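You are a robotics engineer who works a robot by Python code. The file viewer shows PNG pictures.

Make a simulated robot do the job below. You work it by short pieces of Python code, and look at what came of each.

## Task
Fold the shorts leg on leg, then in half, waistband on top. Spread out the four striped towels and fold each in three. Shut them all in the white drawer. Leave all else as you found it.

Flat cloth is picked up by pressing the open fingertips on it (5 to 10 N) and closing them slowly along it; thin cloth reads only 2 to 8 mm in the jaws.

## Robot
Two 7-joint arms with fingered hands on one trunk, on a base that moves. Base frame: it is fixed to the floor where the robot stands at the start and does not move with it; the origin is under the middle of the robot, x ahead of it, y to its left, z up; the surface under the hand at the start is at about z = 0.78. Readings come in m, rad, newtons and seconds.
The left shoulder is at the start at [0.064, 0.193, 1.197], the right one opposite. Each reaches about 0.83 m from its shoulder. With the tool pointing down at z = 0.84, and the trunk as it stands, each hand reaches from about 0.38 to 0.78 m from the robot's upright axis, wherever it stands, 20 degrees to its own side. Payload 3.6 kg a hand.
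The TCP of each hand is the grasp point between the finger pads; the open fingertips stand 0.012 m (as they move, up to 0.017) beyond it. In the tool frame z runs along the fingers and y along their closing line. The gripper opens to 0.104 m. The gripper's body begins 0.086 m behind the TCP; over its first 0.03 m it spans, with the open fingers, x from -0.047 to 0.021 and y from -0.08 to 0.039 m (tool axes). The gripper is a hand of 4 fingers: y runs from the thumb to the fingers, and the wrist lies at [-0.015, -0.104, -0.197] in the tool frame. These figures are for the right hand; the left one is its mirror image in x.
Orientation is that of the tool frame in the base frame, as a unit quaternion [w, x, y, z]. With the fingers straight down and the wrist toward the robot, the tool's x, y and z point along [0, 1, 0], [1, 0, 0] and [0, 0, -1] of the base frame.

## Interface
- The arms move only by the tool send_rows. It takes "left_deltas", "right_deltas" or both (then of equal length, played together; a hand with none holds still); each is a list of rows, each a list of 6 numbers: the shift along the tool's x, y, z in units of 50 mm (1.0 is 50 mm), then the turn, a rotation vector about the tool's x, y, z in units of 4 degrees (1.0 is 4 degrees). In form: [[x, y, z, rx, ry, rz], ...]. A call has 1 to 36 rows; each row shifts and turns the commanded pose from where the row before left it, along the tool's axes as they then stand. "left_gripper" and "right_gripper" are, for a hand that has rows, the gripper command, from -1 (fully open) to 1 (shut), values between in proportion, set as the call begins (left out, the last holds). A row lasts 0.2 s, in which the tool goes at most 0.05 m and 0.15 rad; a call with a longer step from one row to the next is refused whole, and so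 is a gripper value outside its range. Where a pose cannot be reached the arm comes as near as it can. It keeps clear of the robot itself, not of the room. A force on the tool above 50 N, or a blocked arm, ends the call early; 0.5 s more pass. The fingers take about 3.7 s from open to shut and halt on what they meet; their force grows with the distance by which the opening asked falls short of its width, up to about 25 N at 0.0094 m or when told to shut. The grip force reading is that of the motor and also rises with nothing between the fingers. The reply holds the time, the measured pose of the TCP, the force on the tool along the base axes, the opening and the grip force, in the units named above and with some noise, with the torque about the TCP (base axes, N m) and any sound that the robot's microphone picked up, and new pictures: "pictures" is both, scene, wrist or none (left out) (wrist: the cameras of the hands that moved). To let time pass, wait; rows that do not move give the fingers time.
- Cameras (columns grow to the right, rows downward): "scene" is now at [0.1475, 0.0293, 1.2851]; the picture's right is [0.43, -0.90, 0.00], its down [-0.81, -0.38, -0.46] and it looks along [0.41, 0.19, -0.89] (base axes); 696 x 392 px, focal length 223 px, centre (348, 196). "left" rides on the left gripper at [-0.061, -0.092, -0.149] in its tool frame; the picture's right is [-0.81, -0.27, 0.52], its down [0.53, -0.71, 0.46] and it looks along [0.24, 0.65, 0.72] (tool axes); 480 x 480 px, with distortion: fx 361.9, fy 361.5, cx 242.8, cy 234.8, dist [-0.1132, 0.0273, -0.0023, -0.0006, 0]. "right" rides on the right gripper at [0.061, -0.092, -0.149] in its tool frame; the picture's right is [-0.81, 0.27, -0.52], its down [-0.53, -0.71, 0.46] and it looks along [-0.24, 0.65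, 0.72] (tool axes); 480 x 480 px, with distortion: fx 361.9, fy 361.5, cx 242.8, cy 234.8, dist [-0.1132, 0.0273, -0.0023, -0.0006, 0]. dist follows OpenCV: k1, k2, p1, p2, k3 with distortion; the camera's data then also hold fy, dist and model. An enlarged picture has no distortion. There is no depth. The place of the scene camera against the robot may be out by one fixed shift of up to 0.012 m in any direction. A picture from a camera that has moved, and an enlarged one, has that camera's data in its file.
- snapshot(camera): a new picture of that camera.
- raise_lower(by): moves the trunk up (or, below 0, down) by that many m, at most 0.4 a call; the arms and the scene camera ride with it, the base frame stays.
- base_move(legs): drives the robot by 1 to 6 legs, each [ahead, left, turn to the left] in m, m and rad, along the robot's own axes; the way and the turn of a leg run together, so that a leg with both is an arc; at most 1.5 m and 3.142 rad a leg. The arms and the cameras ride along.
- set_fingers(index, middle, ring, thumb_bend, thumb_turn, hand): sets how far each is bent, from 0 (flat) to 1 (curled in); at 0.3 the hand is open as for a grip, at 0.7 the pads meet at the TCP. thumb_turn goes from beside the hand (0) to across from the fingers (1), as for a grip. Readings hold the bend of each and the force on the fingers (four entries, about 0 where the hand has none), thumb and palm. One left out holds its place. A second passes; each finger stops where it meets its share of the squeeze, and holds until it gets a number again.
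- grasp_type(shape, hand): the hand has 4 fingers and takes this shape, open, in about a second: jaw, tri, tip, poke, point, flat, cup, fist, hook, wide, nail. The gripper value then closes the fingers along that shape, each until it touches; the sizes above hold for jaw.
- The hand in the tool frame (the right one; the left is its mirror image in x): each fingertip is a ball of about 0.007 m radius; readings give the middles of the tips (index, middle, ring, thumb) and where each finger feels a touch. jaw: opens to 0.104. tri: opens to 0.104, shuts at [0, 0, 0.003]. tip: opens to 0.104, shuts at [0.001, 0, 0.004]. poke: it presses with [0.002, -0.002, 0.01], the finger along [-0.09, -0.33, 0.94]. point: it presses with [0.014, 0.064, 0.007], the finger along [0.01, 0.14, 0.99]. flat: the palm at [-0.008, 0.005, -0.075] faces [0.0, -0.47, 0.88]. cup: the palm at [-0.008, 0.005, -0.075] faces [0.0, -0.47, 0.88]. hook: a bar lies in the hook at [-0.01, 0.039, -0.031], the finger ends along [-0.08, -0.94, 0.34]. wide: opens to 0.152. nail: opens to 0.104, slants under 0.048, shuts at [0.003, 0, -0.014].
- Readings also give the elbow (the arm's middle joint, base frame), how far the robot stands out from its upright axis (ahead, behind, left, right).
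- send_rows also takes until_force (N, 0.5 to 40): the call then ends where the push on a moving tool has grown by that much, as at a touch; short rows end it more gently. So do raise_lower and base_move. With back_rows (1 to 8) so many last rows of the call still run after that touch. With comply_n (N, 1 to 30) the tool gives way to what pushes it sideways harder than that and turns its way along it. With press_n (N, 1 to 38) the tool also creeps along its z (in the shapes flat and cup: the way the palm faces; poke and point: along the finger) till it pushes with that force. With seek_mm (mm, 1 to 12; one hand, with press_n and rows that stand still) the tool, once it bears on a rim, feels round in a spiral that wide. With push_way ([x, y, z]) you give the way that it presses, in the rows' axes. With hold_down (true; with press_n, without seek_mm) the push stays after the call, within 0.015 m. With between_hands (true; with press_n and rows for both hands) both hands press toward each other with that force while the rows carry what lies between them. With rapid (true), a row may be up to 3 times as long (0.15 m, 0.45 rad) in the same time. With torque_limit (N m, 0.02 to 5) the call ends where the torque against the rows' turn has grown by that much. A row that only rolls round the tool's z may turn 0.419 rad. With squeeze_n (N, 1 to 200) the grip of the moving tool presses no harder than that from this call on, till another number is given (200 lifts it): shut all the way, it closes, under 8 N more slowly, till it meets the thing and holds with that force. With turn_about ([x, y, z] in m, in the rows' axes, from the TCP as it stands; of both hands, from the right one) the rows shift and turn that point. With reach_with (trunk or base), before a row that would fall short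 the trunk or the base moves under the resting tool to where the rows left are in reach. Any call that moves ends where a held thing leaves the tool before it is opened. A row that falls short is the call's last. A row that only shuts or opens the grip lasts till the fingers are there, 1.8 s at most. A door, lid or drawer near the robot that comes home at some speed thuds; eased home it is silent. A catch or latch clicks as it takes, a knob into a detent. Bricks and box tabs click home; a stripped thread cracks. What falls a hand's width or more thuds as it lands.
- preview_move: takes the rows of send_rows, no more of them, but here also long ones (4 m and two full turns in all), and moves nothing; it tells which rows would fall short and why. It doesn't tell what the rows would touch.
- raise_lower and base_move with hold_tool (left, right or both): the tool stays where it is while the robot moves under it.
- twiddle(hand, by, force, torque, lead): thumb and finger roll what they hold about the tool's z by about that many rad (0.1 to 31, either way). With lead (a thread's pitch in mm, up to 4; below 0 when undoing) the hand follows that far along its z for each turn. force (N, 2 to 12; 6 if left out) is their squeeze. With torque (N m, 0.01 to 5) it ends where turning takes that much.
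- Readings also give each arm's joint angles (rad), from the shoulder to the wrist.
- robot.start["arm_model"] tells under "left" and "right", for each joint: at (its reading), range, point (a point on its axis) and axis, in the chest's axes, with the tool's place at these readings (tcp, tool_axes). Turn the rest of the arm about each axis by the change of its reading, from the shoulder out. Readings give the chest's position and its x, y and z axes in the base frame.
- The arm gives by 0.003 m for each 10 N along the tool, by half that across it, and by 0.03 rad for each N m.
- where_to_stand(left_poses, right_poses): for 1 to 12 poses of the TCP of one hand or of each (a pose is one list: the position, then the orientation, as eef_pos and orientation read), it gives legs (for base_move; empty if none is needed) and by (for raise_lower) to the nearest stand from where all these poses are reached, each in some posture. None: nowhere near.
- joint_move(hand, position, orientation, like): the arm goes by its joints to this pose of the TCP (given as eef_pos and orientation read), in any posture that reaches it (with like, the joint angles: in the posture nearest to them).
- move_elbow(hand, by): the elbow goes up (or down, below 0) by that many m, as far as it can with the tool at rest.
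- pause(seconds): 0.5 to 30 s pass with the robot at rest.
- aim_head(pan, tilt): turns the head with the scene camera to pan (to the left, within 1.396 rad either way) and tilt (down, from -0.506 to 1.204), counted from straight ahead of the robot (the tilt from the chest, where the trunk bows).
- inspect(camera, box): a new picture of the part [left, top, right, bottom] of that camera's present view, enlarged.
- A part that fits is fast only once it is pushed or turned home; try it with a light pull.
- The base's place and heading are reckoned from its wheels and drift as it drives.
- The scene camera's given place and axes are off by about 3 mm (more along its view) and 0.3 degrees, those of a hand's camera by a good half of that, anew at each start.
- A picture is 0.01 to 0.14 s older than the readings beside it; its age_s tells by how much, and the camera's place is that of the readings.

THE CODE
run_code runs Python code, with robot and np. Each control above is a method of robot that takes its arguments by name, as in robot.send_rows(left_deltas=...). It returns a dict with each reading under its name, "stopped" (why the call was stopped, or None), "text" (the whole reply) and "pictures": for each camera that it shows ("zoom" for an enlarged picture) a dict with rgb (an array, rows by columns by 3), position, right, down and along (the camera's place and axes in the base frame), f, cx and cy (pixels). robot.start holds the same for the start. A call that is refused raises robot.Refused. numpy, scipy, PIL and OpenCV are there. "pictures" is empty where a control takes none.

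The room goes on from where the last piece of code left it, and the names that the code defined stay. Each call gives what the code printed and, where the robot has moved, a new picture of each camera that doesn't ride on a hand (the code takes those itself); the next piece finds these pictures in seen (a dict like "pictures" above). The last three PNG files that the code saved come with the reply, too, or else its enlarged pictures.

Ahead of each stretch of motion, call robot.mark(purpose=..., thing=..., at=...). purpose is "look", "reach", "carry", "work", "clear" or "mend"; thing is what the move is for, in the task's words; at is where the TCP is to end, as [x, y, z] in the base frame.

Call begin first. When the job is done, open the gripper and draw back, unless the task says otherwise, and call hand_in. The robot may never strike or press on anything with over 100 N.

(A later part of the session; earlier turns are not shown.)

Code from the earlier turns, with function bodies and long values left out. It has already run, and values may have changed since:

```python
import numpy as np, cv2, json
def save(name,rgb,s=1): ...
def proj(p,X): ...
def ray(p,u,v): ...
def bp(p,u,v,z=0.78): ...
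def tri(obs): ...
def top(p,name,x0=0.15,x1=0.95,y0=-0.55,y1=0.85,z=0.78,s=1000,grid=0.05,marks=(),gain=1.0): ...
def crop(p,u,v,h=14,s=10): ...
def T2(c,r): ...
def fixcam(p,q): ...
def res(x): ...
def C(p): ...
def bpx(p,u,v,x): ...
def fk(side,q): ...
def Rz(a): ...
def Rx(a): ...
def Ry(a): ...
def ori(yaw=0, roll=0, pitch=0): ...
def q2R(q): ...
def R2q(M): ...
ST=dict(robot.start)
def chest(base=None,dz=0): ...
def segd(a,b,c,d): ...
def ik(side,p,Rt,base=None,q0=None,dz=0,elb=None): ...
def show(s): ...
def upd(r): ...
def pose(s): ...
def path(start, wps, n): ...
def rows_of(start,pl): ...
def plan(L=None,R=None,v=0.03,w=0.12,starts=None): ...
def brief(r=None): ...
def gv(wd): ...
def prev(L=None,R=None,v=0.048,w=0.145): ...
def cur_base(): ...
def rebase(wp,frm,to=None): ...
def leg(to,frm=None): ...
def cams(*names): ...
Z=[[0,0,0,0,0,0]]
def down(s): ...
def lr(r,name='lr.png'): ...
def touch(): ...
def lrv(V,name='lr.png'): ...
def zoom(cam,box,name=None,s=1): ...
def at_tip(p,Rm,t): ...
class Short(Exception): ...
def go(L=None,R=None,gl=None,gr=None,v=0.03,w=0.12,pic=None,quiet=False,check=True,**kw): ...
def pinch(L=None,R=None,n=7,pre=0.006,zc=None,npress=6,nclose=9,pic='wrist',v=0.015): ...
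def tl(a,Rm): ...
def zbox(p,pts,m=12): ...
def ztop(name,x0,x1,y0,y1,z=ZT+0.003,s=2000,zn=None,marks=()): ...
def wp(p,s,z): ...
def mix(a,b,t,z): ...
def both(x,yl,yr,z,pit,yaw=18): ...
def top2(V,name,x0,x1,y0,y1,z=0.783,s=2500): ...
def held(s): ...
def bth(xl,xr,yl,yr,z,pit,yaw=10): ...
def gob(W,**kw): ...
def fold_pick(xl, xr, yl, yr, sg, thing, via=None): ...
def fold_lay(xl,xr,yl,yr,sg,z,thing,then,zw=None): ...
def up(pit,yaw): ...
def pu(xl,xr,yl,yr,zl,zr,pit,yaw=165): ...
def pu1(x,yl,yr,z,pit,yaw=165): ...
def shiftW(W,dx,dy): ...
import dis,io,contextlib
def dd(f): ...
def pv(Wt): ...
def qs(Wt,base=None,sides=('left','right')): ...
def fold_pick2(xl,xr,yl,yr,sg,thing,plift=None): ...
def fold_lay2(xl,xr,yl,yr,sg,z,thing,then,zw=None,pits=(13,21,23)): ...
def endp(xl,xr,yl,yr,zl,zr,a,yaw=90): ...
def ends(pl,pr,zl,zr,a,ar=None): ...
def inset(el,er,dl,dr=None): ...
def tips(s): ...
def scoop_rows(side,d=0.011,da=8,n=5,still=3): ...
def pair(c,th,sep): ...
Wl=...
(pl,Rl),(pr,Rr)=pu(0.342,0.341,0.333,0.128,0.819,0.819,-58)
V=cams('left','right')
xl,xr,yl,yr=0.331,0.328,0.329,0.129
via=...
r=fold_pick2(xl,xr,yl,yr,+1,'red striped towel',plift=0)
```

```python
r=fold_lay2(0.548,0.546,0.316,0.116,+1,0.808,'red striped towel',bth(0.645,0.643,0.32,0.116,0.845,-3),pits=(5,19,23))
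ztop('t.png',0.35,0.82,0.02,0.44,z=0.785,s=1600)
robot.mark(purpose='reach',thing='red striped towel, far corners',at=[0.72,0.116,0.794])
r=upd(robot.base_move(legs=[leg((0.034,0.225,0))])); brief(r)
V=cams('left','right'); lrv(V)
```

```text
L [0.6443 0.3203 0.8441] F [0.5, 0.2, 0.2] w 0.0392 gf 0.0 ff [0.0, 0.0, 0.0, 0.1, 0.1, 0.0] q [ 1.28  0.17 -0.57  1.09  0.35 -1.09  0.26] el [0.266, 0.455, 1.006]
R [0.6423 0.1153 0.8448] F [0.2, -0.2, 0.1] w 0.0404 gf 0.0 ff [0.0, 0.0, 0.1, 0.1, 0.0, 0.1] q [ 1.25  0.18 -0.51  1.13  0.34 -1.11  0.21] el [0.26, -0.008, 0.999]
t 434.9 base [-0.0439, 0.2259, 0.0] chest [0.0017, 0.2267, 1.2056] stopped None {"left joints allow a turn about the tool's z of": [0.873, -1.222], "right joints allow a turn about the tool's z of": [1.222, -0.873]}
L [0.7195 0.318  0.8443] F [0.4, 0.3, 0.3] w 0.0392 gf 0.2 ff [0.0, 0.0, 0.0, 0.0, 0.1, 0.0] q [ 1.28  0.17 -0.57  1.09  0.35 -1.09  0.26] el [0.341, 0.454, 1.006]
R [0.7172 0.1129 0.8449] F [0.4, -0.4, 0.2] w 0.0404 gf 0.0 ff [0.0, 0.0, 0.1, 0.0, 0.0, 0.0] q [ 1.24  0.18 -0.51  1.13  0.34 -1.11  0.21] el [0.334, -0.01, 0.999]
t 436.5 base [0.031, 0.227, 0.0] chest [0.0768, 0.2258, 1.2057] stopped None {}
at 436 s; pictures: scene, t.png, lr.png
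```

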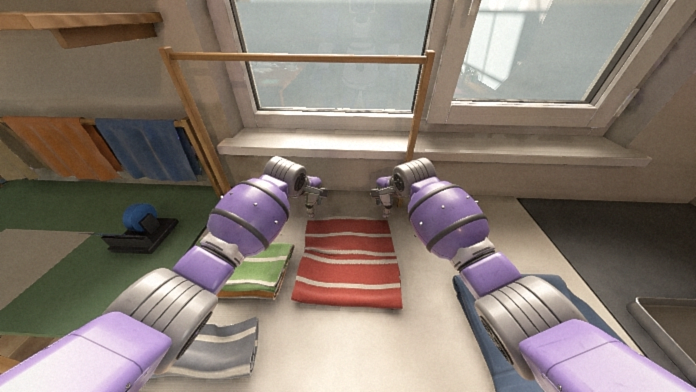

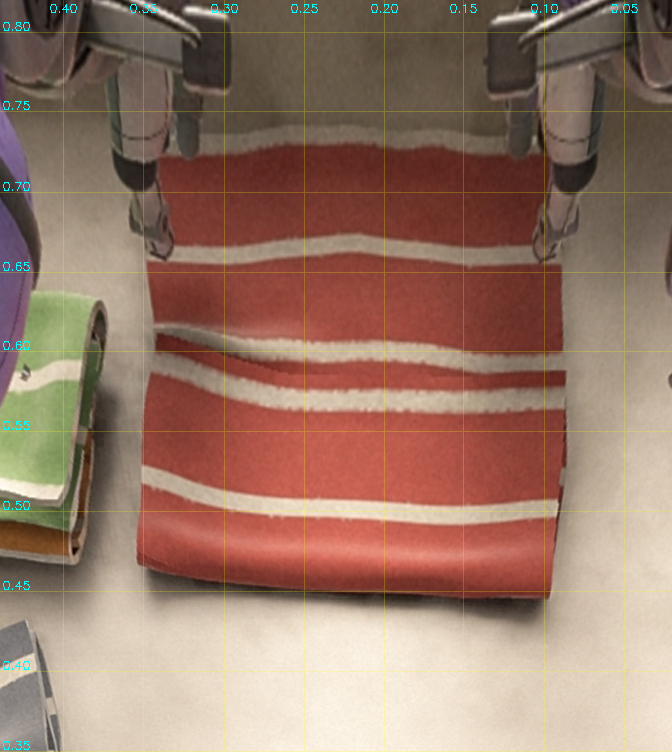

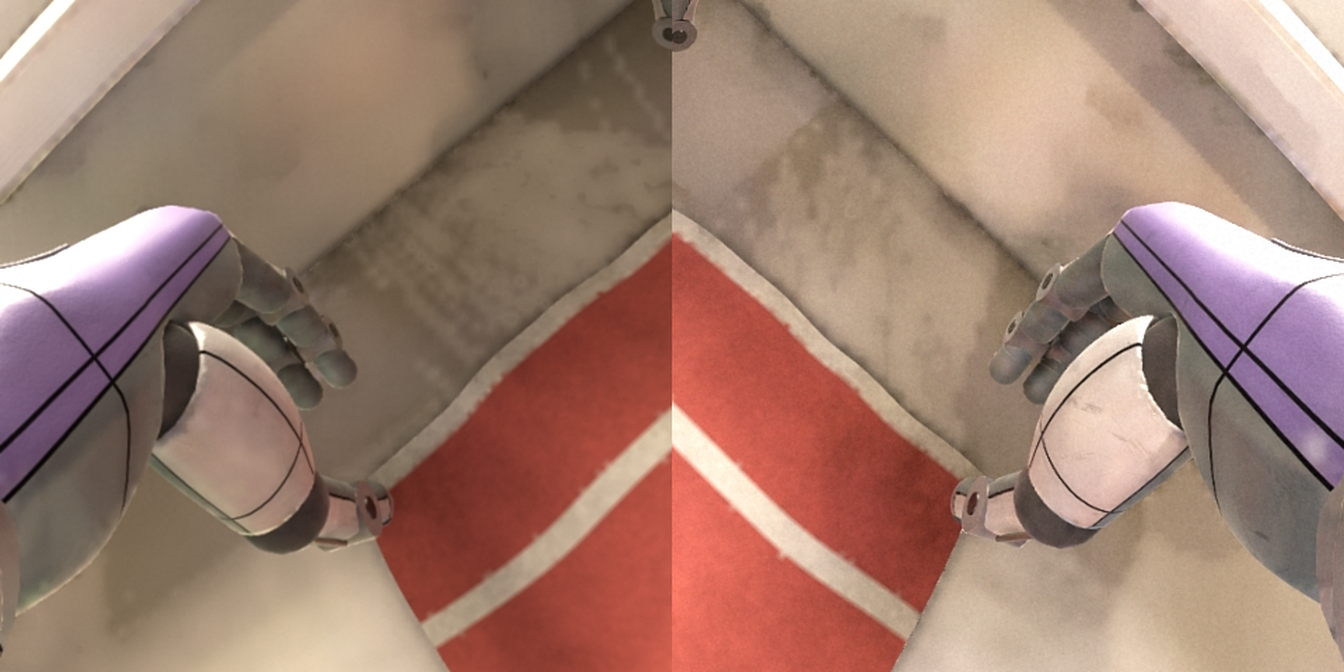

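```python
fl=bp(V['left'],400/1.4,447/1.4,0.783); sl=bp(V['left'],380/1.4,548/1.4,0.783)
fr=bp(V['right'],(960-672)/1.4,453/1.4,0.783); sr=bp(V['right'],(957-672)/1.4,548/1.4,0.783)
print(np.round([fl,sl,fr,sr],3))
xl,xr,yl,yr=fl[0]-0.016,fr[0]-0.016,sl[1]-0.028,sr[1]+0.028
print(xl,xr,yl,yr)
assert 0.71<xl<0.735 and 0.71<xr<0.735 and 0.31<yl<0.33 and 0.105<yr<0.125
r=gob([bth(xl,xr,yl,yr,0.799,2.0)],v=0.016,quiet=True)
robot.mark(purpose='work',thing='red striped towel, fold a third',at=[0.49,0.12,0.817])
upd(robot.send_rows(left_deltas=Z*5,right_deltas=Z*5,press_n=7)); touch()
r=upd(robot.send_rows(left_deltas=Z*7,right_deltas=Z*7,left_gripper=1,right_gripper=1,press_n=7)); brief(r); touch()
try:
    r=gob([bth(xl-0.008,xr-0.008,yl,yr,0.817,0),bth(xl-0.05,xr-0.05,yl,yr,0.865,-5)],v=[0.014,0.02],quiet=True)
except Short as e: print(e)
touch(); print(held('left'),held('right'))
V=cams('left','right'); lrv(V)
ztop('t.png',0.35,0.82,0.02,0.44,z=0.785,s=1600)
```

```text
[[0.737 0.318 0.783]
 [0.703 0.35  0.783]
 [0.735 0.108 0.783]
 [0.696 0.087 0.783]]
0.7208352514382481 0.718792371717507 0.3215995248580065 0.11519676843911175
left ff [1.7, 0.4, 0.0, 0.0, 0.0, 0.0] tips [[-0.0062, 0.0265, 0.0044], [0.0108, 0.027, 0.0039], [0.0273, 0.0268, 0.0], [0.0, -0.0279, 0.0031]]
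right ff [2.3, 0.1, 0.0, 0.0, 0.0, 0.0] tips [[0.0053, 0.0275, 0.0039], [-0.0116, 0.0287, 0.0039], [-0.0265, 0.0276, -0.0002], [-0.0003, -0.0275, 0.003]]
L [0.7213 0.3213 0.7939] F [-0.5, 0.9, 6.0] w 0.0 gf 25.1 ff [0.0, 0.0, 0.0, 0.0, 0.0, 0.0] q [ 1.32  0.1  -0.57  0.82  0.39 -0.97  0.18] el [0.351, 0.435, 1.015]
R [0.7186 0.116  0.793 ] F [-1.2, 0.1, 8.0] w 0.0 gf 25.1 ff [0.0, 0.0, 0.0, 0.1, 0.0, 0.0] q [ 1.3   0.11 -0.51  0.85  0.37 -1.    0.14] el [0.346, 0.012, 1.01]
t 443.1 base [0.0313, 0.227, 0.0] chest [0.0761, 0.2259, 1.2057] stopped None {'left_mean force': [-0.84, 0.91, 7.0], 'right_mean force': [-0.88, -0.15, 6.86], "left joints allow a turn about the tool's z of": [0.524, -0.873], "right joints allow a turn about the tool's z of": [0.873, -0.524]}
left ff [0.0, 0.0, 0.0, 0.0, 0.0, 0.0] tips [[-0.0064, 0.0014, 0.0046], [0.0101, -0.0023, 0.0024], [0.0289, 0.0001, 0.0005], [-0.0007, -0.0132, 0.0026]]
right ff [0.0, 0.0, 0.0, 0.1, 0.0, 0.0] tips [[0.0061, -0.0011, 0.0035], [-0.0114, -0.0013, 0.0038], [-0.0268, 0.0002, 0.0004], [0.0004, -0.0152, 0.0033]]
  OFF right [-0.0002 -0.0007 -0.0041] 0.3
left ff [0.0, 0.1, 0.0, 0.0, 0.0, 0.0] tips [[-0.0064, 0.0014, 0.0046], [0.0101, -0.0023, 0.0024], [0.0289, 0.0001, 0.0005], [-0.0004, -0.0121, 0.0018]]
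right ff [0.0, 0.1, 0.1, 0.0, 0.0, 0.0] tips [[0.0061, -0.0011, 0.0035], [-0.0114, -0.0013, 0.0038], [-0.0268, 0.0002, 0.0004], [0.0011, -0.0142, 0.003]]
True True
at 445 s; pictures: scene, lr.png, t.png
```

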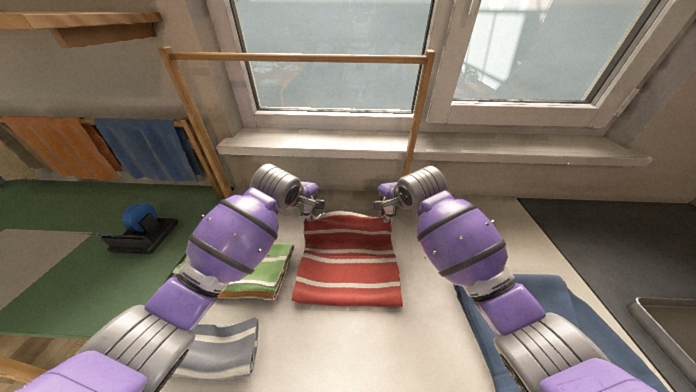

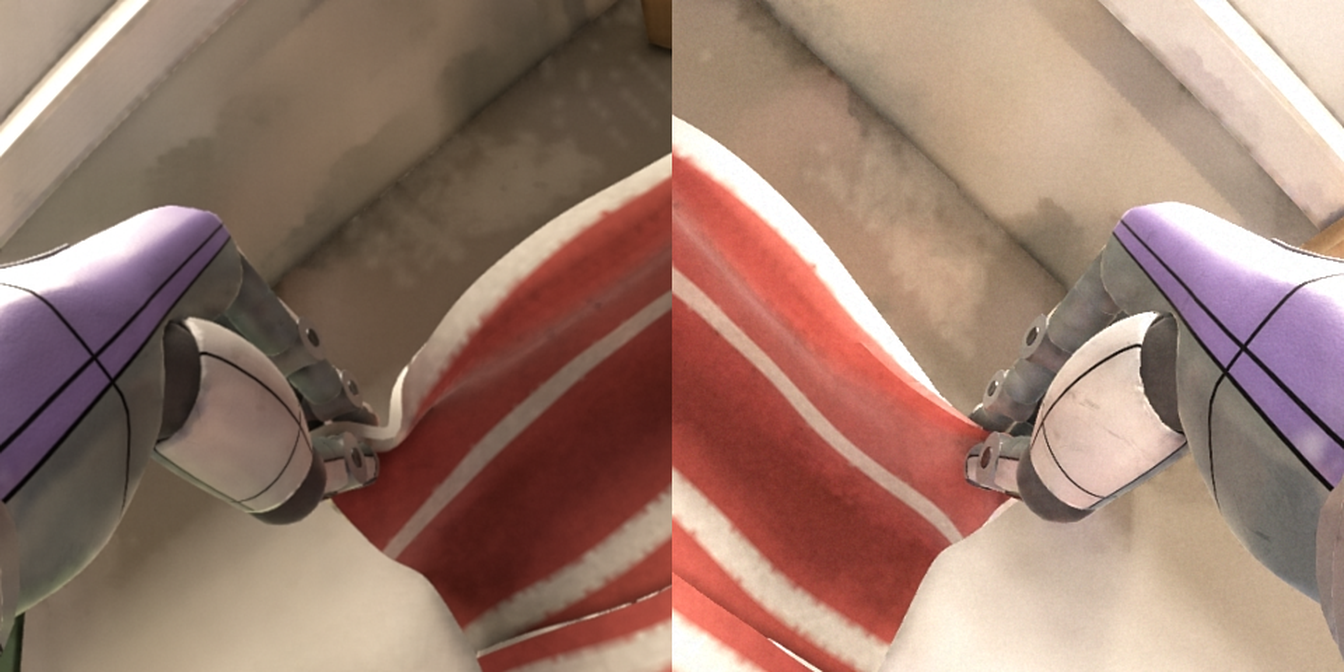

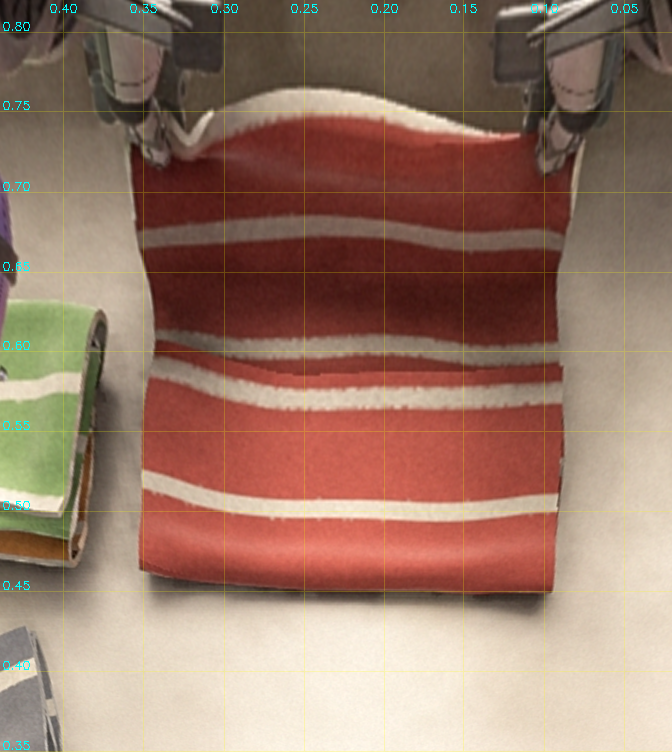

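```python
r=fold_lay2(0.503,0.491,0.325,0.119,-1,0.817,'red striped towel',bth(0.435,0.425,0.335,0.11,0.865,-3))
lr(r)
ztop('t.png',0.28,0.72,0.02,0.70,z=0.792,s=1500)
print(ST['stands out'],ST['trunk travel left (down, up)'])
```

```text
L [0.4356 0.3348 0.865 ] F [0.4, 0.6, -0.3] w 0.0396 gf 0.0 ff [0.1, 0.1, 0.0, 0.1, 0.0, 0.0] q [ 0.56  0.51 -0.53  2.4   0.16 -1.58  0.59] el [0.153, 0.558, 0.922]
R [0.4249 0.1099 0.8641] F [0.3, 0.3, -0.5] w 0.0396 gf 0.0 ff [0.1, 0.0, 0.0, 0.1, 0.1, 0.0] q [ 0.49  0.48 -0.47  2.43  0.14 -1.58  0.52] el [0.133, -0.099, 0.915]
t 450.9 base [0.0313, 0.227, 0.0] chest [0.0777, 0.2258, 1.2056] stopped None {"left joints allow a turn about the tool's z of": [4.363, -1.222], "right joints allow a turn about the tool's z of": [1.222, -4.538]}
[0.47, 0.26, 0.41, 0.4] [-0.429, 0.107]
at 451 s; pictures: scene, lr.png, t.png
```

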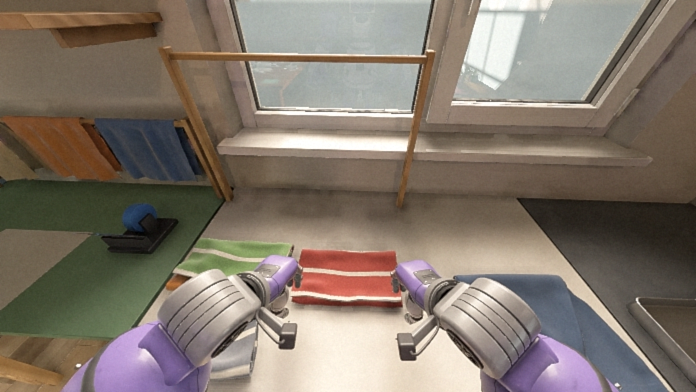

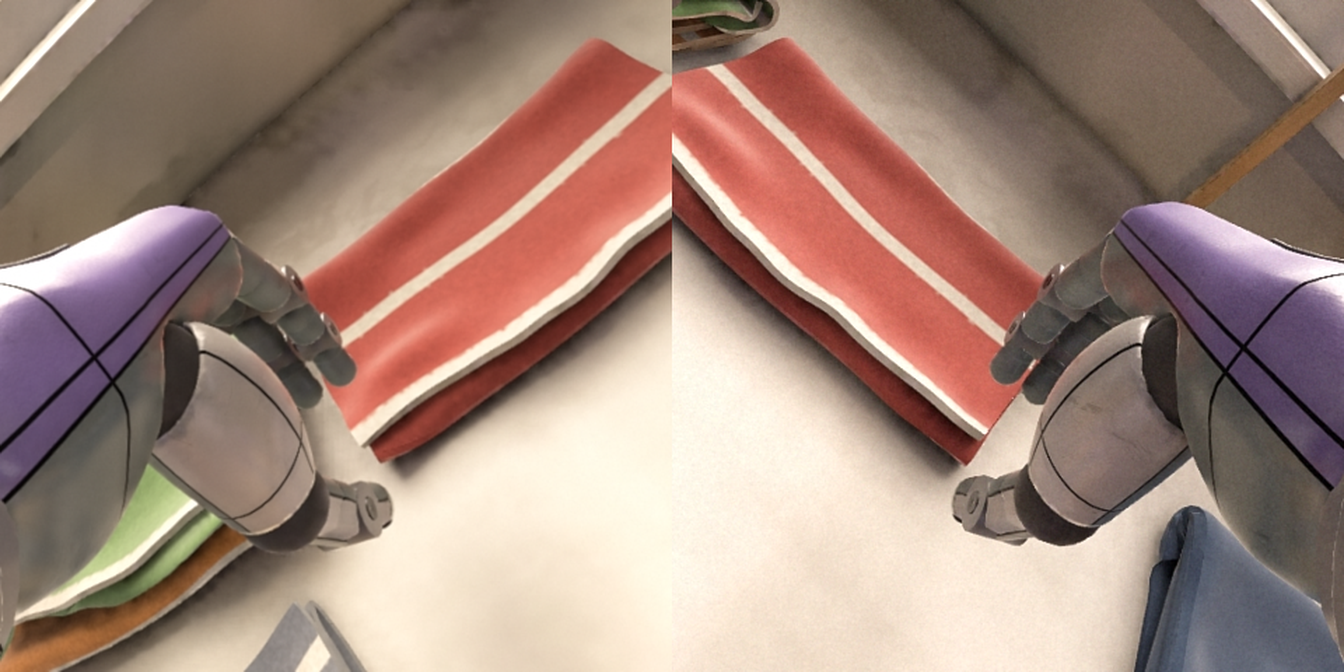

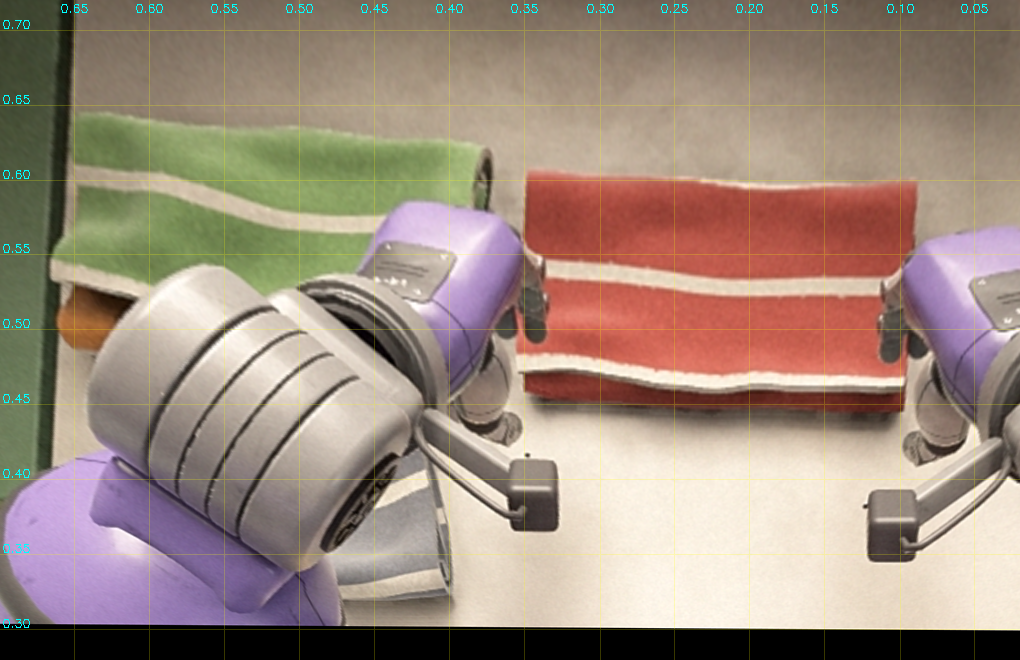

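```python
robot.mark(purpose='reach',thing='white drawer, handle',at=[0.252,0.228,0.71])
r=upd(robot.base_move(legs=[leg((-0.205,-0.04,0))])); brief(r)
r=upd(robot.aim_head(pan=0.0,tilt=1.1))
V=cams('scene','left','right'); save('sc.png',V['scene']['rgb'],2); lrv(V)
```

```text
L [0.2037 0.0635 0.8652] F [0.4, 0.2, 0.1] w 0.0396 gf 0.0 ff [0.1, 0.1, 0.1, 0.0, 0.1, 0.1] q [ 0.56  0.51 -0.53  2.4   0.16 -1.58  0.59] el [-0.078, 0.289, 0.922]
R [ 0.1926 -0.1616  0.8646] F [0.0, -0.3, -0.2] w 0.0396 gf 0.0 ff [0.0, 0.1, 0.0, 0.1, 0.1, 0.0] q [ 0.49  0.48 -0.47  2.43  0.14 -1.59  0.52] el [-0.099, -0.369, 0.915]
t 453.7 base [-0.2021, -0.0444, -0.003] chest [-0.1548, -0.0451, 1.2056] stopped None {}
at 455 s; pictures: scene, sc.png, lr.png
```

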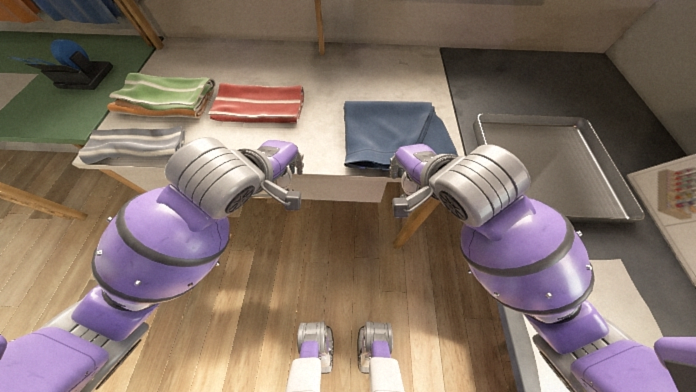

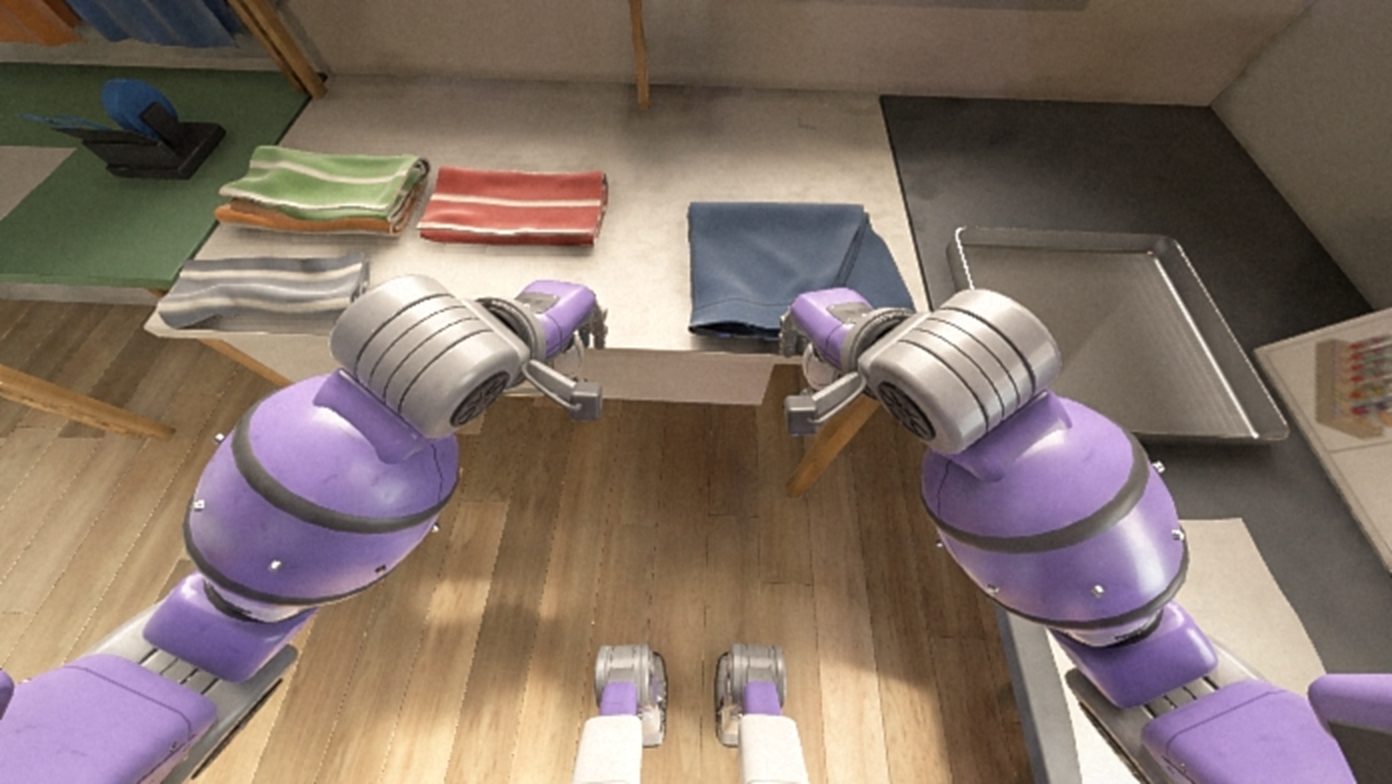

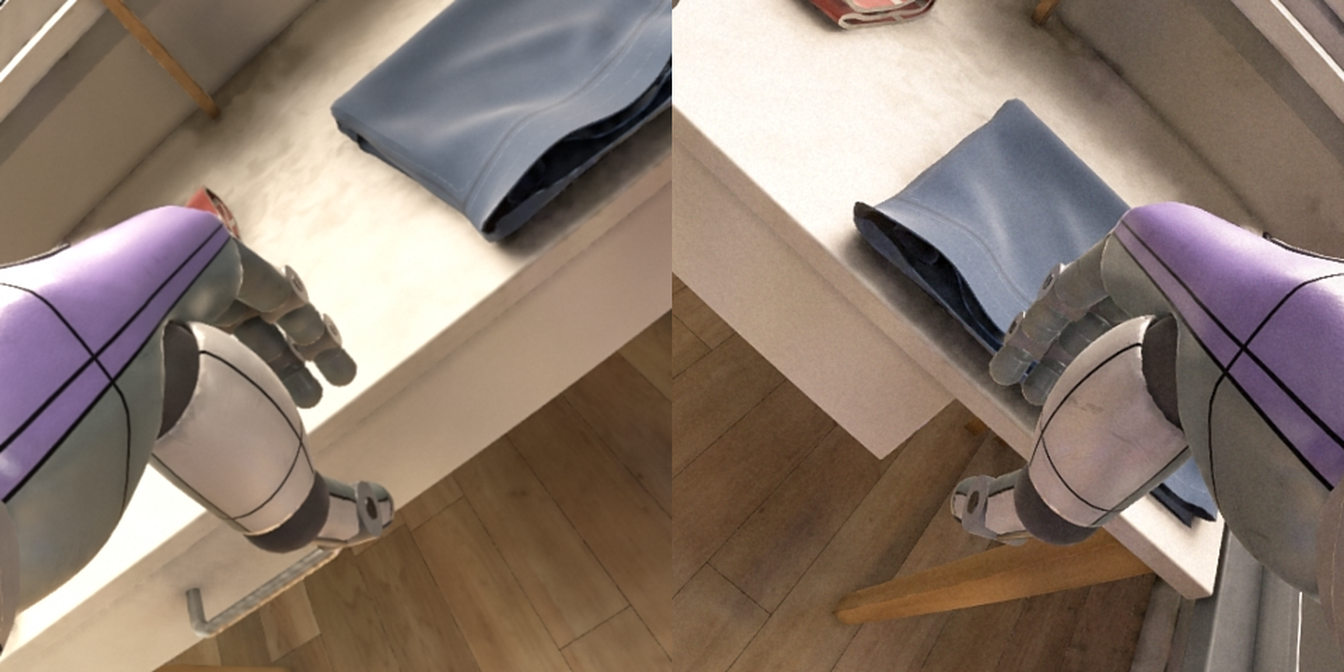

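```python
VA=V; za=zoom('left',[110,380,270,480],'z1.png')
print('foot',np.round(bpx(V['left'],192/1.4,592/1.4,0.290),4))
print('front corner',np.round(bpx(V['right'],(882-672)/1.4,458/1.4,0.273),4),np.round(bpx(V['right'],(950-672)/1.4,400/1.4,0.273),4))
print('scene corner',np.round(bpx(V['scene'],762/2,405/2,0.273),4))
for z in (0.69,0.70,0.71): print(z,np.round(bp(V['left'],203/1.4,632/1.4,z),4),np.round(bp(V['left'],300/1.4,571/1.4,z),4))
RH=Rz(2.2)@tl(-50,ori(0))
for zz in (0.70,):
  with contextlib.redirect_stdout(io.StringIO()):
    r=prev(L=[(np.array([0.195,0.222,0.755]),RH),(np.array([0.256,0.222,zz]),RH)]+[(np.array([0.256-d,0.222-0.038*d,zz]),RH) for d in (0.1,0.2,0.25,0.3,0.33,0.36)])
  print(r['text'])
```

```text
foot [0.29   0.2843 0.7118]
front corner [ 0.273  -0.1562  0.6181] [ 0.273 -0.156  0.743]
scene corner [ 0.273  -0.1601  0.613 ]
0.69 [0.2686 0.3015 0.69  ] [0.2615 0.2012 0.69  ]
0.7 [0.2632 0.2927 0.7   ] [0.2563 0.1955 0.7   ]
0.71 [0.2578 0.2838 0.71  ] [0.2511 0.1898 0.71  ]
every row is in reach
left fingertips at the last pose, as now bent (base frame): [[-0.084, 0.203, 0.718], [-0.084, 0.22, 0.718], [-0.088, 0.236, 0.72], [-0.12, 0.207, 0.676]]
at 455 s; pictures: scene, z1.png
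```

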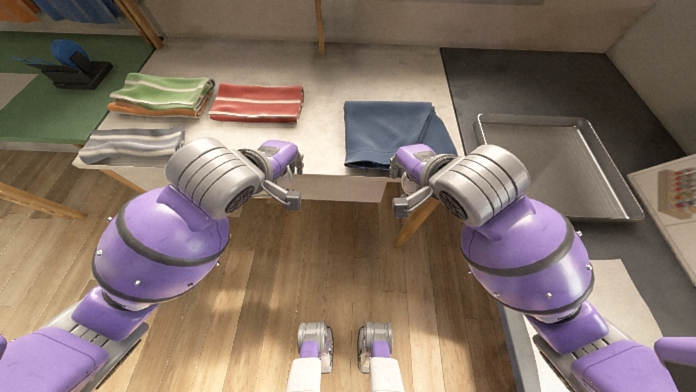

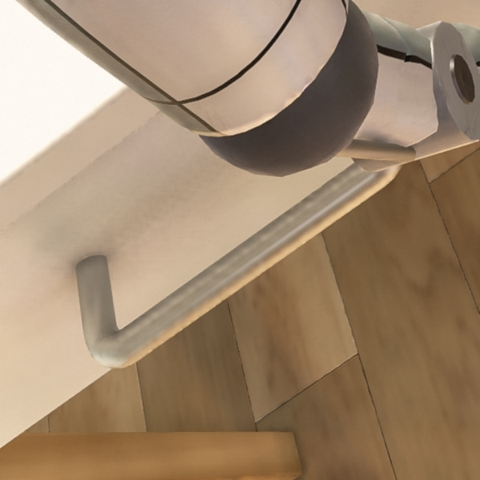

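```python
RH=Rz(-2.2)@tl(-50,ori(0))
r=go(L=[(np.array([0.185,0.17,0.81]),tl(-30,ori(-5))),(np.array([0.21,0.216,0.745]),RH)],gl=gv(0.036),v=[0.03,0.022],w=0.14)
V=cams('scene','left'); save('l.png',V['left']['rgb'],1.4)
zs=zoom('scene',[170,150,310,230],'z1.png')
```

```text
L [0.2102 0.2162 0.745 ] F [0.6, 0.8, 0.5] w 0.036 gf 0.0 ff [0.1, 0.0, 0.0, 0.0, 0.0, 0.1] q [-0.05 -0.    0.3   1.72 -0.79  0.43  0.87] el [-0.258, 0.156, 0.909]
R [ 0.1938 -0.1605  0.8647] F [0.1, 0.0, 0.1] w 0.0396 gf 0.0 ff [0.1, 0.0, 0.0, 0.0, 0.0, 0.0] q [ 0.49  0.48 -0.47  2.43  0.14 -1.59  0.52] el [-0.098, -0.368, 0.916]
t 457.1 base [-0.2018, -0.044, -0.003] chest [-0.1536, -0.0437, 1.2058] stopped None {"left joints allow a turn about the tool's z of": [3.665, 0.0]}
at 457 s; pictures: scene, l.png, z1.png
```

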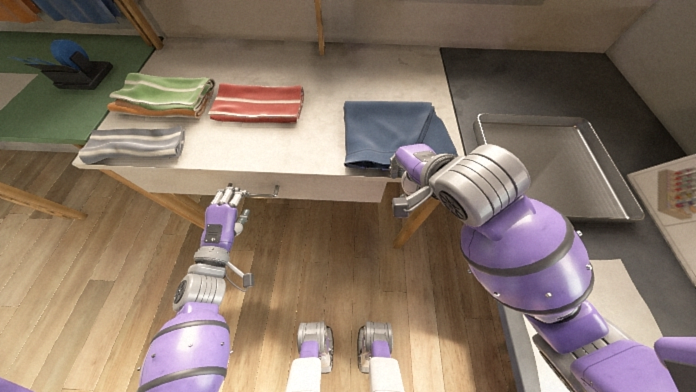

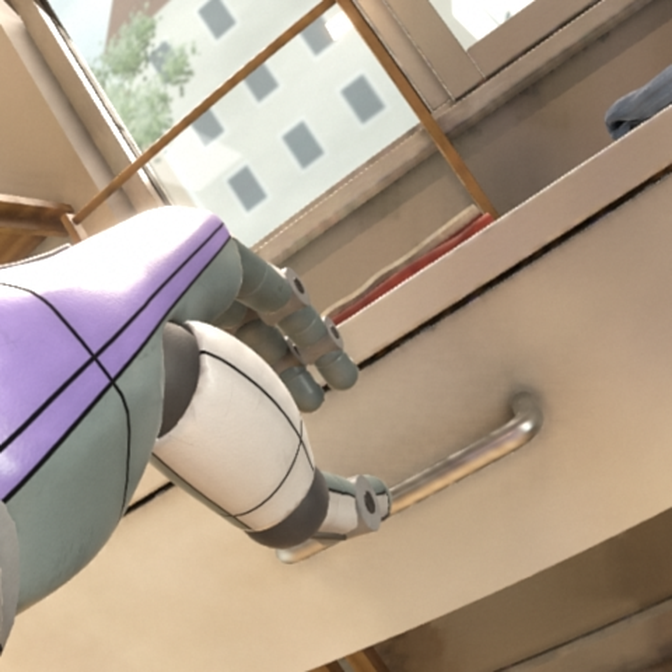

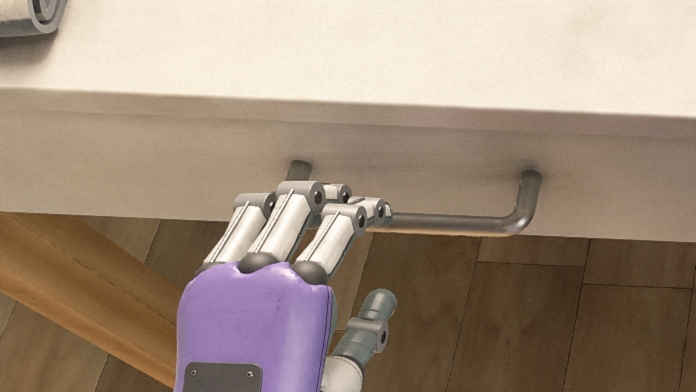

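```python
print('right corner',tri([(zs,516,224),(V['left'],526/1.4,424/1.4)]))
print('right foot',tri([(zs,532,178),(V['left'],523/1.4,404/1.4)]))
print('left corner',tri([(za,110,348),(V['left'],290/1.4,551/1.4)]))
print('left foot',tri([(za,92,264),(zs,300,168)]))
print('gap line',np.round(bpx(V['left'],500/1.4,280/1.4,0.284),4),'table top',np.round(bpx(V['left'],560/1.4,178/1.4,0.282),4),'bottom',np.round(bpx(V['left'],560/1.4,566/1.4,0.284),4))
```

```text
right corner (array([0.2556, 0.1611, 0.6984]), [0.0, 0.0])
right foot (array([0.2874, 0.1567, 0.6973]), [0.0005, 0.0005])
left corner (array([0.2672, 0.2946, 0.6966]), [0.0005, 0.0005])
left foot (array([0.299 , 0.299 , 0.6938]), [0.0021, 0.0021])
gap line [0.284  0.1347 0.7551] table top [0.282  0.0867 0.7797] bottom [0.284  0.1844 0.6162]
at 457 s; pictures: none, as the robot has not moved
```

```python
RH=Rz(-2.4)@tl(-60,ori(0))
bar=np.array([0.259,0.220,0.698]); g=bar+RH[:,2]*0.005
dpull=np.array([-1,0.042,0]); dpull/=np.linalg.norm(dpull)
with contextlib.redirect_stdout(io.StringIO()):
    r=prev(L=[(g-RH[:,2]*0.028,RH),(g,RH)]+[(g+dpull*d,RH) for d in (0.1,0.2,0.25,0.3,0.33)])
print(r['text'])
assert r['text'].startswith('every')
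r=go(L=[(g-RH[:,2]*0.026,RH),(g,RH)],gl=gv(0.029),v=[0.014,0.009])
touch()
r=upd(robot.send_rows(left_deltas=Z*2,left_gripper=1,pictures='wrist')); brief(r); touch()
save('l.png',r['pictures']['left']['rgb'],1.4)
```

```text
every row is in reach
left fingertips at the last pose, as now bent (base frame): [[-0.051, 0.226, 0.716], [-0.05, 0.243, 0.716], [-0.053, 0.26, 0.718], [-0.077, 0.233, 0.673]]
L [0.2631 0.2202 0.6964] F [0.4, 1.1, 0.4] w 0.0292 gf 0.1 ff [0.0, 0.1, 0.0, 0.1, 0.0, 0.0] q [ 0.26 -0.02  0.37  1.18 -0.56  0.8   0.52] el [-0.168, 0.154, 0.885]
R [ 0.1935 -0.1603  0.8645] F [0.1, 0.1, 0.2] w 0.0396 gf 0.1 ff [0.0, 0.0, 0.1, 0.0, 0.0, 0.1] q [ 0.49  0.48 -0.47  2.43  0.14 -1.59  0.52] el [-0.098, -0.368, 0.915]
t 459.0 base [-0.2018, -0.044, -0.003] chest [-0.1538, -0.0434, 1.2054] stopped None {"left joints allow a turn about the tool's z of": [3.316, -0.175]}
left ff [0.0, 0.1, 0.0, 0.1, 0.0, 0.0] tips [[-0.0062, 0.0226, 0.004], [0.0108, 0.0216, 0.004], [0.0258, 0.0217, -0.0002], [0.0008, -0.0226, 0.0028]]
right ff [0.0, 0.0, 0.1, 0.0, 0.0, 0.1] tips [[0.0061, 0.0278, 0.004], [-0.0117, 0.027, 0.0042], [-0.0264, 0.0274, -0.0005], [0.0004, -0.0273, 0.0027]]
L [0.2635 0.2194 0.6927] F [1.2, -0.8, -5.2] w 0.0 gf 24.9 ff [13.0, 3.1, 1.0, 0.0, 24.6, 0.0] q [ 0.26 -0.02  0.38  1.17 -0.56  0.81  0.52] el [-0.166, 0.154, 0.885]
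R [ 0.194  -0.1602  0.8645] F [0.0, -0.1, 0.2] w 0.0396 gf 0.0 ff [0.1, 0.1, 0.0, 0.1, 0.0, 0.0] q [ 0.49  0.48 -0.47  2.43  0.14 -1.59  0.52] el [-0.098, -0.368, 0.915]
t 461.1 base [-0.2018, -0.044, -0.003] chest [-0.153, -0.0432, 1.2052] stopped None {'left_mean force': [1.4, 0.73, -0.21], 'left_touch': [[-0.0048, 0.0017, -0.004], [0.0085, -0.0014, -0.0028], [0.0263, 0.0015, -0.0068], [0.0, -0.0063, -0.0058]], 'right_mean force': [-0.01, 0.03, 0.22], "left joints allow a turn about the tool's z of": [3.316, -0.175]}
left ff [13.0, 3.1, 1.0, 0.0, 24.6, 0.0] tips [[-0.0065, 0.0026, 0.0033], [0.0108, -0.0005, 0.0017], [0.0271, 0.0043, -0.0005], [0.0, -0.007, 0.0008]]
right ff [0.1, 0.1, 0.0, 0.1, 0.0, 0.0] tips [[0.0061, 0.0278, 0.004], [-0.0117, 0.027, 0.0042], [-0.0264, 0.0274, -0.0005], [0.0004, -0.0273, 0.0027]]
at 461 s; pictures: scene, l.png
```

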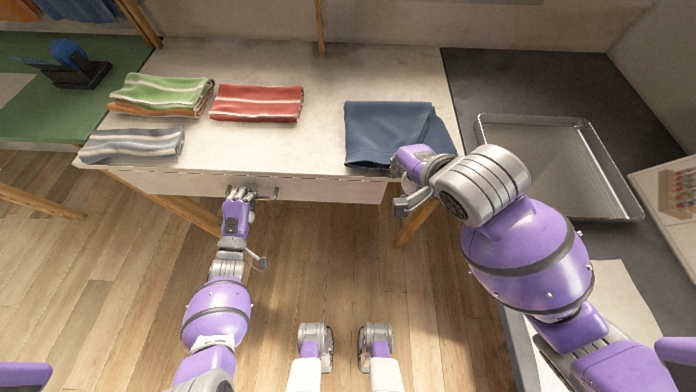

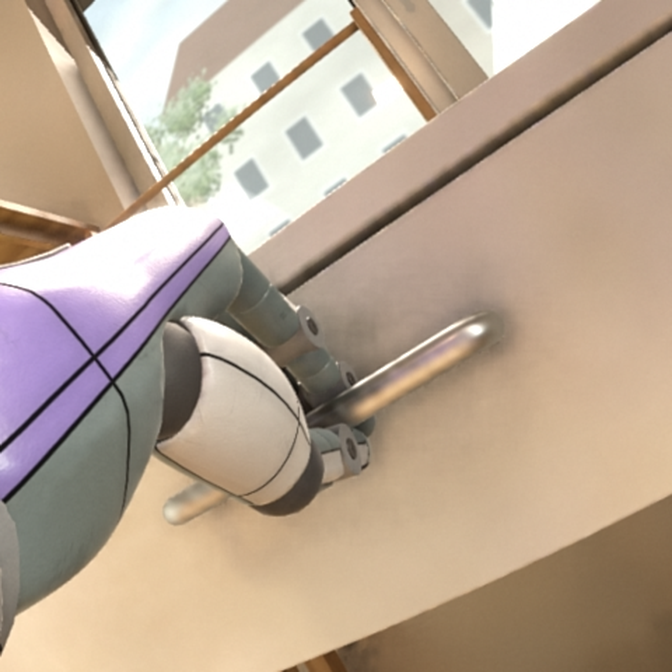

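```python
p0,R0=pose('left')
robot.mark(purpose='work',thing='white drawer, pull open',at=list(p0+dpull*0.3))
r=go(L=[(p0+dpull*0.02,R0)],v=0.005,until_force=25,comply_n=6); touch()
if not r['stopped']:
    p1,R1=pose('left')
    r=go(L=[(p1+dpull*0.012,R1),(p1+dpull*0.18,R1),(p1+dpull*0.20,R1)],v=[0.012,0.02,0.01],comply_n=6); touch()
V=cams('scene'); save('sc.png',V['scene']['rgb'],2)
```

```text
L [0.2447 0.2202 0.6928] F [3.1, 0.3, -4.8] w 0.0 gf 25.0 ff [14.0, 3.5, 1.1, 0.0, 24.6, 0.1] q [ 0.22 -0.02  0.38  1.19 -0.55  0.85  0.51] el [-0.179, 0.152, 0.887]
R [ 0.1939 -0.1601  0.8643] F [-0.2, 0.2, 0.1] w 0.0396 gf 0.0 ff [0.0, 0.0, 0.0, 0.0, 0.0, 0.0] q [ 0.49  0.48 -0.47  2.43  0.14 -1.59  0.52] el [-0.098, -0.368, 0.915]
t 462.3 base [-0.2018, -0.0439, -0.003] chest [-0.1531, -0.0431, 1.2053] stopped None {'left_touch': [[-0.0054, 0.0023, -0.0045], [0.0094, 0.0005, -0.0034], [0.0272, 0.0017, -0.0067], [0.0003, -0.0052, -0.0073]], "left joints allow a turn about the tool's z of": [3.142, 0.0]}
left ff [14.0, 3.5, 1.1, 0.0, 24.6, 0.1] tips [[-0.0065, 0.0026, 0.0033], [0.0108, -0.0002, 0.0012], [0.0271, 0.0043, -0.0005], [0.0, -0.007, 0.0008]]
right ff [0.0, 0.0, 0.0, 0.0, 0.0, 0.0] tips [[0.0061, 0.0278, 0.004], [-0.0117, 0.027, 0.0042], [-0.0264, 0.0274, -0.0005], [0.0004, -0.0273, 0.0027]]
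L [0.1202 0.2261 0.6913] F [0.2, 0.8, -4.9] w 0.0 gf 25.2 ff [0.2, 0.0, 0.0, 0.1, 3.4, 0.1] q [-0.06 -0.05  0.42  1.31 -0.47  1.03  0.49] el [-0.265, 0.145, 0.912]
R [ 0.1938 -0.1602  0.8644] F [0.3, -0.1, 0.0] w 0.0396 gf 0.0 ff [0.0, 0.0, 0.0, 0.0, 0.0, 0.1] q [ 0.49  0.48 -0.47  2.43  0.14 -1.59  0.52] el [-0.098, -0.368, 0.915]
t 464.4 base [-0.2018, -0.044, -0.003] chest [-0.1533, -0.0432, 1.2053] stopped stopped in row 9 (left hand): the arm was blocked (hand on something outside); the commanded pose is now the measured one {'left_touch': [None, None, None, [-0.0007, -0.0085, -0.018]], "left joints allow a turn about the tool's z of": [2.967, 0.0], 'stops so far': 1, 'stopped in row 9 (left hand)': 'the arm was blocked (hand on something outside); the commanded pose is now the measured one'}
Traceback (most recent call last):
  File "code137", line 6, in <module>
    r=go(L=[(p1+dpull*0.012,R1),(p1+dpull*0.18,R1),(p1+dpull*0.20,R1)],v=[0.012,0.02,0.01],comply_n=6); touch()
  File "code21", line 18, in go
    if r['stopped'] and 'until_force' not in kw: raise Short(r['stopped'])
                                                 ^^^^^^^^^^^^^^^^^^^^^^^^^
Short: stopped in row 9 (left hand): the arm was blocked (hand on something outside); the commanded pose is now the measured one
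at 464 s; pictures: scene
```

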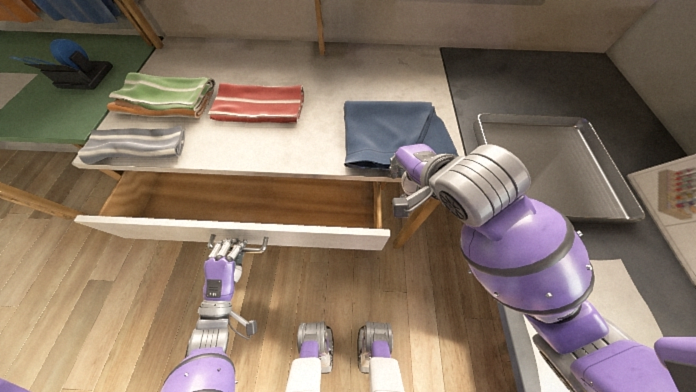

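```python
print(ST['text'][:1500])
V=cams('scene','left','right'); lrv(V)
zs=zoom('scene',[60,140,420,280],'z1.png')
zs2=zoom('scene',[300,155,420,260],'z2.png')
```

```text
time_s: 0.0
left_eef_pos: [0.2979, 0.2967, 0.8246]
left_orientation: [0.001, 0.707, 0.707, 0.001]
left_wrist_force: [0.0, 0.0, 0.0]
left_ft_torque: [0.0, 0.0, 0.0]
left_grip_width: 0.1036
left_gripper_force: 0.1
left_shape: jaw
left_bend: [0.3, 0.3, 0.3, 0.3, 0.97]
left_finger forces: [0.0, 0.0, 0.0, 0.0, 0.1, 0.0]
left_fingertips: [[-0.006, 0.0583, 0.0029], [0.0113, 0.0589, 0.0032], [0.0277, 0.0603, 0.0003], [0.0008, -0.0592, 0.0012]]
left_joint angles: [-0.227, 0.426, 0.384, 2.491, 0.508, -1.222, 0.131]
left_elbow: [-0.089, 0.332, 0.962]
right_eef_pos: [0.5767, -0.005, 0.864]
right_orientation: [0.0, 0.706, 0.708, 0.0]
right_wrist_force: [0.0, 0.0, 0.0]
right_ft_torque: [0.0, 0.0, 0.0]
right_grip_width: 0.1036
right_gripper_force: 0.1
right_shape: jaw
right_bend: [0.3, 0.3, 0.3, 0.3, 0.97]
right_finger forces: [0.0, 0.0, 0.0, 0.1, 0.0, 0.0]
right_fingertips: [[0.0064, 0.0581, 0.0031], [-0.0104, 0.0597, 0.0044], [-0.0282, 0.0598, -0.0004], [-0.0006, -0.0585, 0.0021]]
right_joint angles: [1.038, 0.014, -0.59, 1.583, -0.019, -1.529, 0.59]
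right_elbow: [0.258, -0.181, 0.951]
trunk travel left (down, up): [-0.428, 0.108]
robot x, y, heading: [-0.001, 0.0006, -0.001]
stands out: [0.65, 0.26, 0.4, 0.26]
chest position: [0.0459, -0.0, 1.2054]
chest axes: [[0.9014, 0.0, -0.433], [0.0, 1.0, 0.0], [0.433, 0.0, 0.9014]]
head pan, tilt: [0.44, 1.098]
at 464 s; pictures: lr.png, z1.png, z2.png
```

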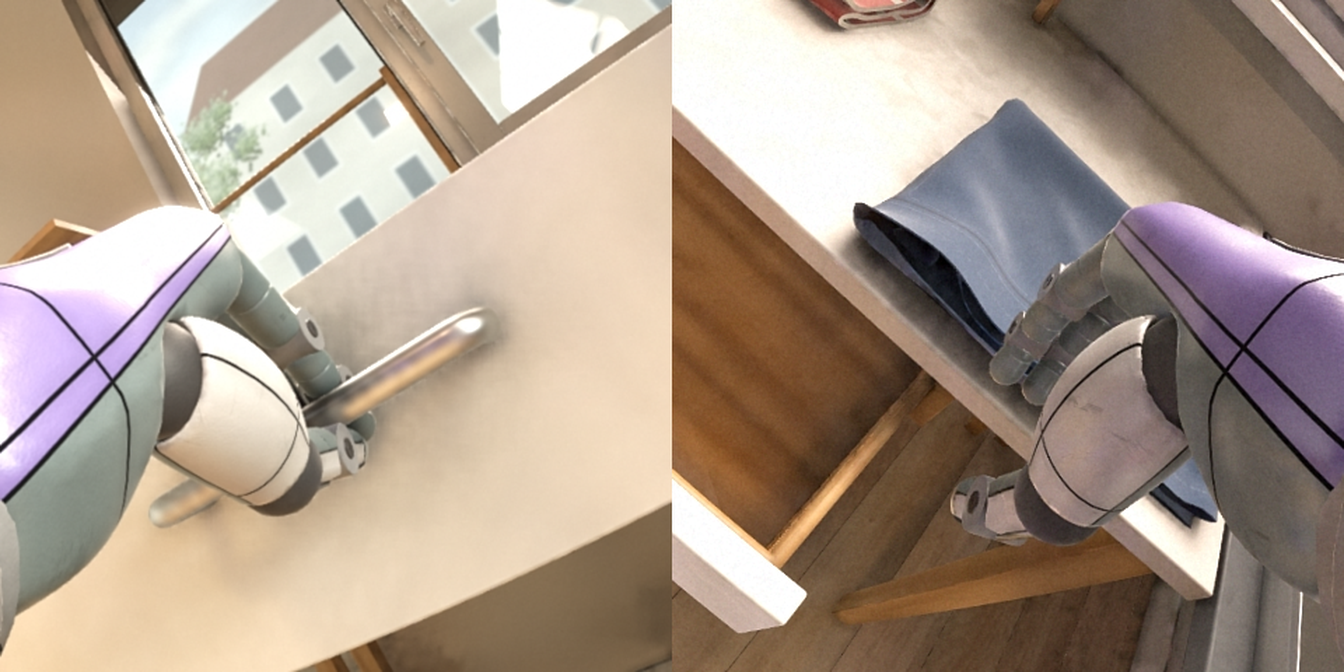

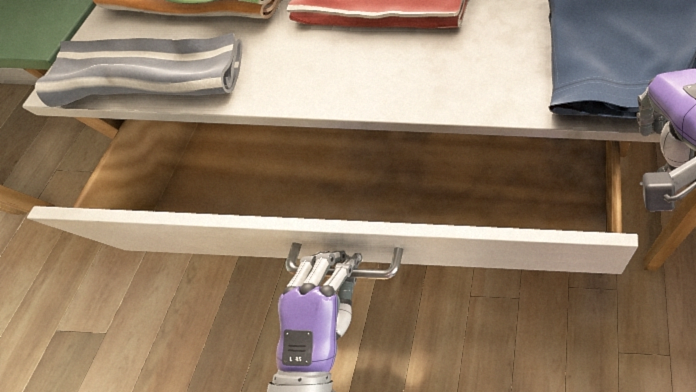

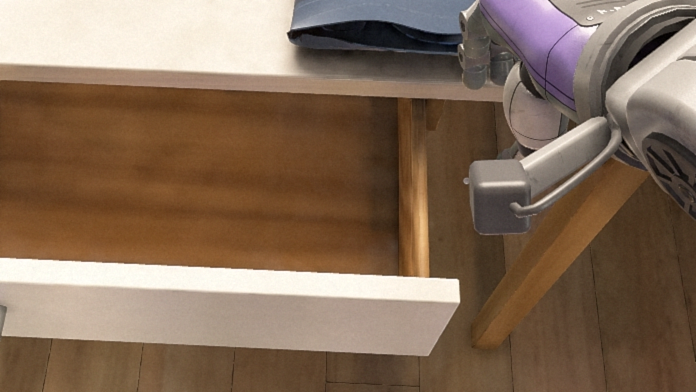

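```python
p1,R1=pose('left')
with contextlib.redirect_stdout(io.StringIO()):
    r=prev(L=[(p1+dpull*d,R1) for d in (0.05,0.1,0.15,0.2)])
print(r['text'])
print(ST['left_elbow'],ST['chest position'],ST['left_joint angles'],ST['left_ft_torque'])
o=ik('left',p1,R1); print({k:np.round(v,3).tolist() for k,v in o.items() if k!='loc'})
# drawer geometry
print('front top outer R',np.round(bp(zs2,459,303,0.753),3),'inner',np.round(bp(zs2,458,281,0.753),3))
print('side top R',tri([(zs2,416,276),(V['right'],(775-672)/1.4,560/1.4)]))
print('front corner top inner',tri([(zs2,458,281),(V['right'],(806-672)/1.4,594/1.4)]))
```

```text
every row is in reach
left fingertips at the last pose, as now bent (base frame): [[-0.077, 0.228, 0.693], [-0.079, 0.246, 0.693], [-0.079, 0.262, 0.698], [-0.082, 0.236, 0.688]]
[-0.265, 0.145, 0.912] [-0.1533, -0.0432, 1.2053] [-0.065, -0.052, 0.422, 1.307, -0.468, 1.028, 0.492] [-0.01, -0.16, -0.14]
{'q': [-0.086, 0.001, 0.341, 1.309, -0.356, 1.003, 0.424], 'err': 0.0, 'sh': [-0.134, 0.149, 1.197], 'el': [-0.27, 0.16, 0.914], 'wr': [-0.102, 0.25, 0.696], 'tcp': [0.12, 0.226, 0.691]}
front top outer R [ 0.117 -0.149  0.753] inner [ 0.132 -0.15   0.753]
side top R (array([ 0.1448, -0.1298,  0.7219]), [0.0024, 0.0024])
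front corner top inner (array([ 0.1345, -0.1513,  0.7462]), [0.0003, 0.0003])
at 464 s; pictures: scene
```

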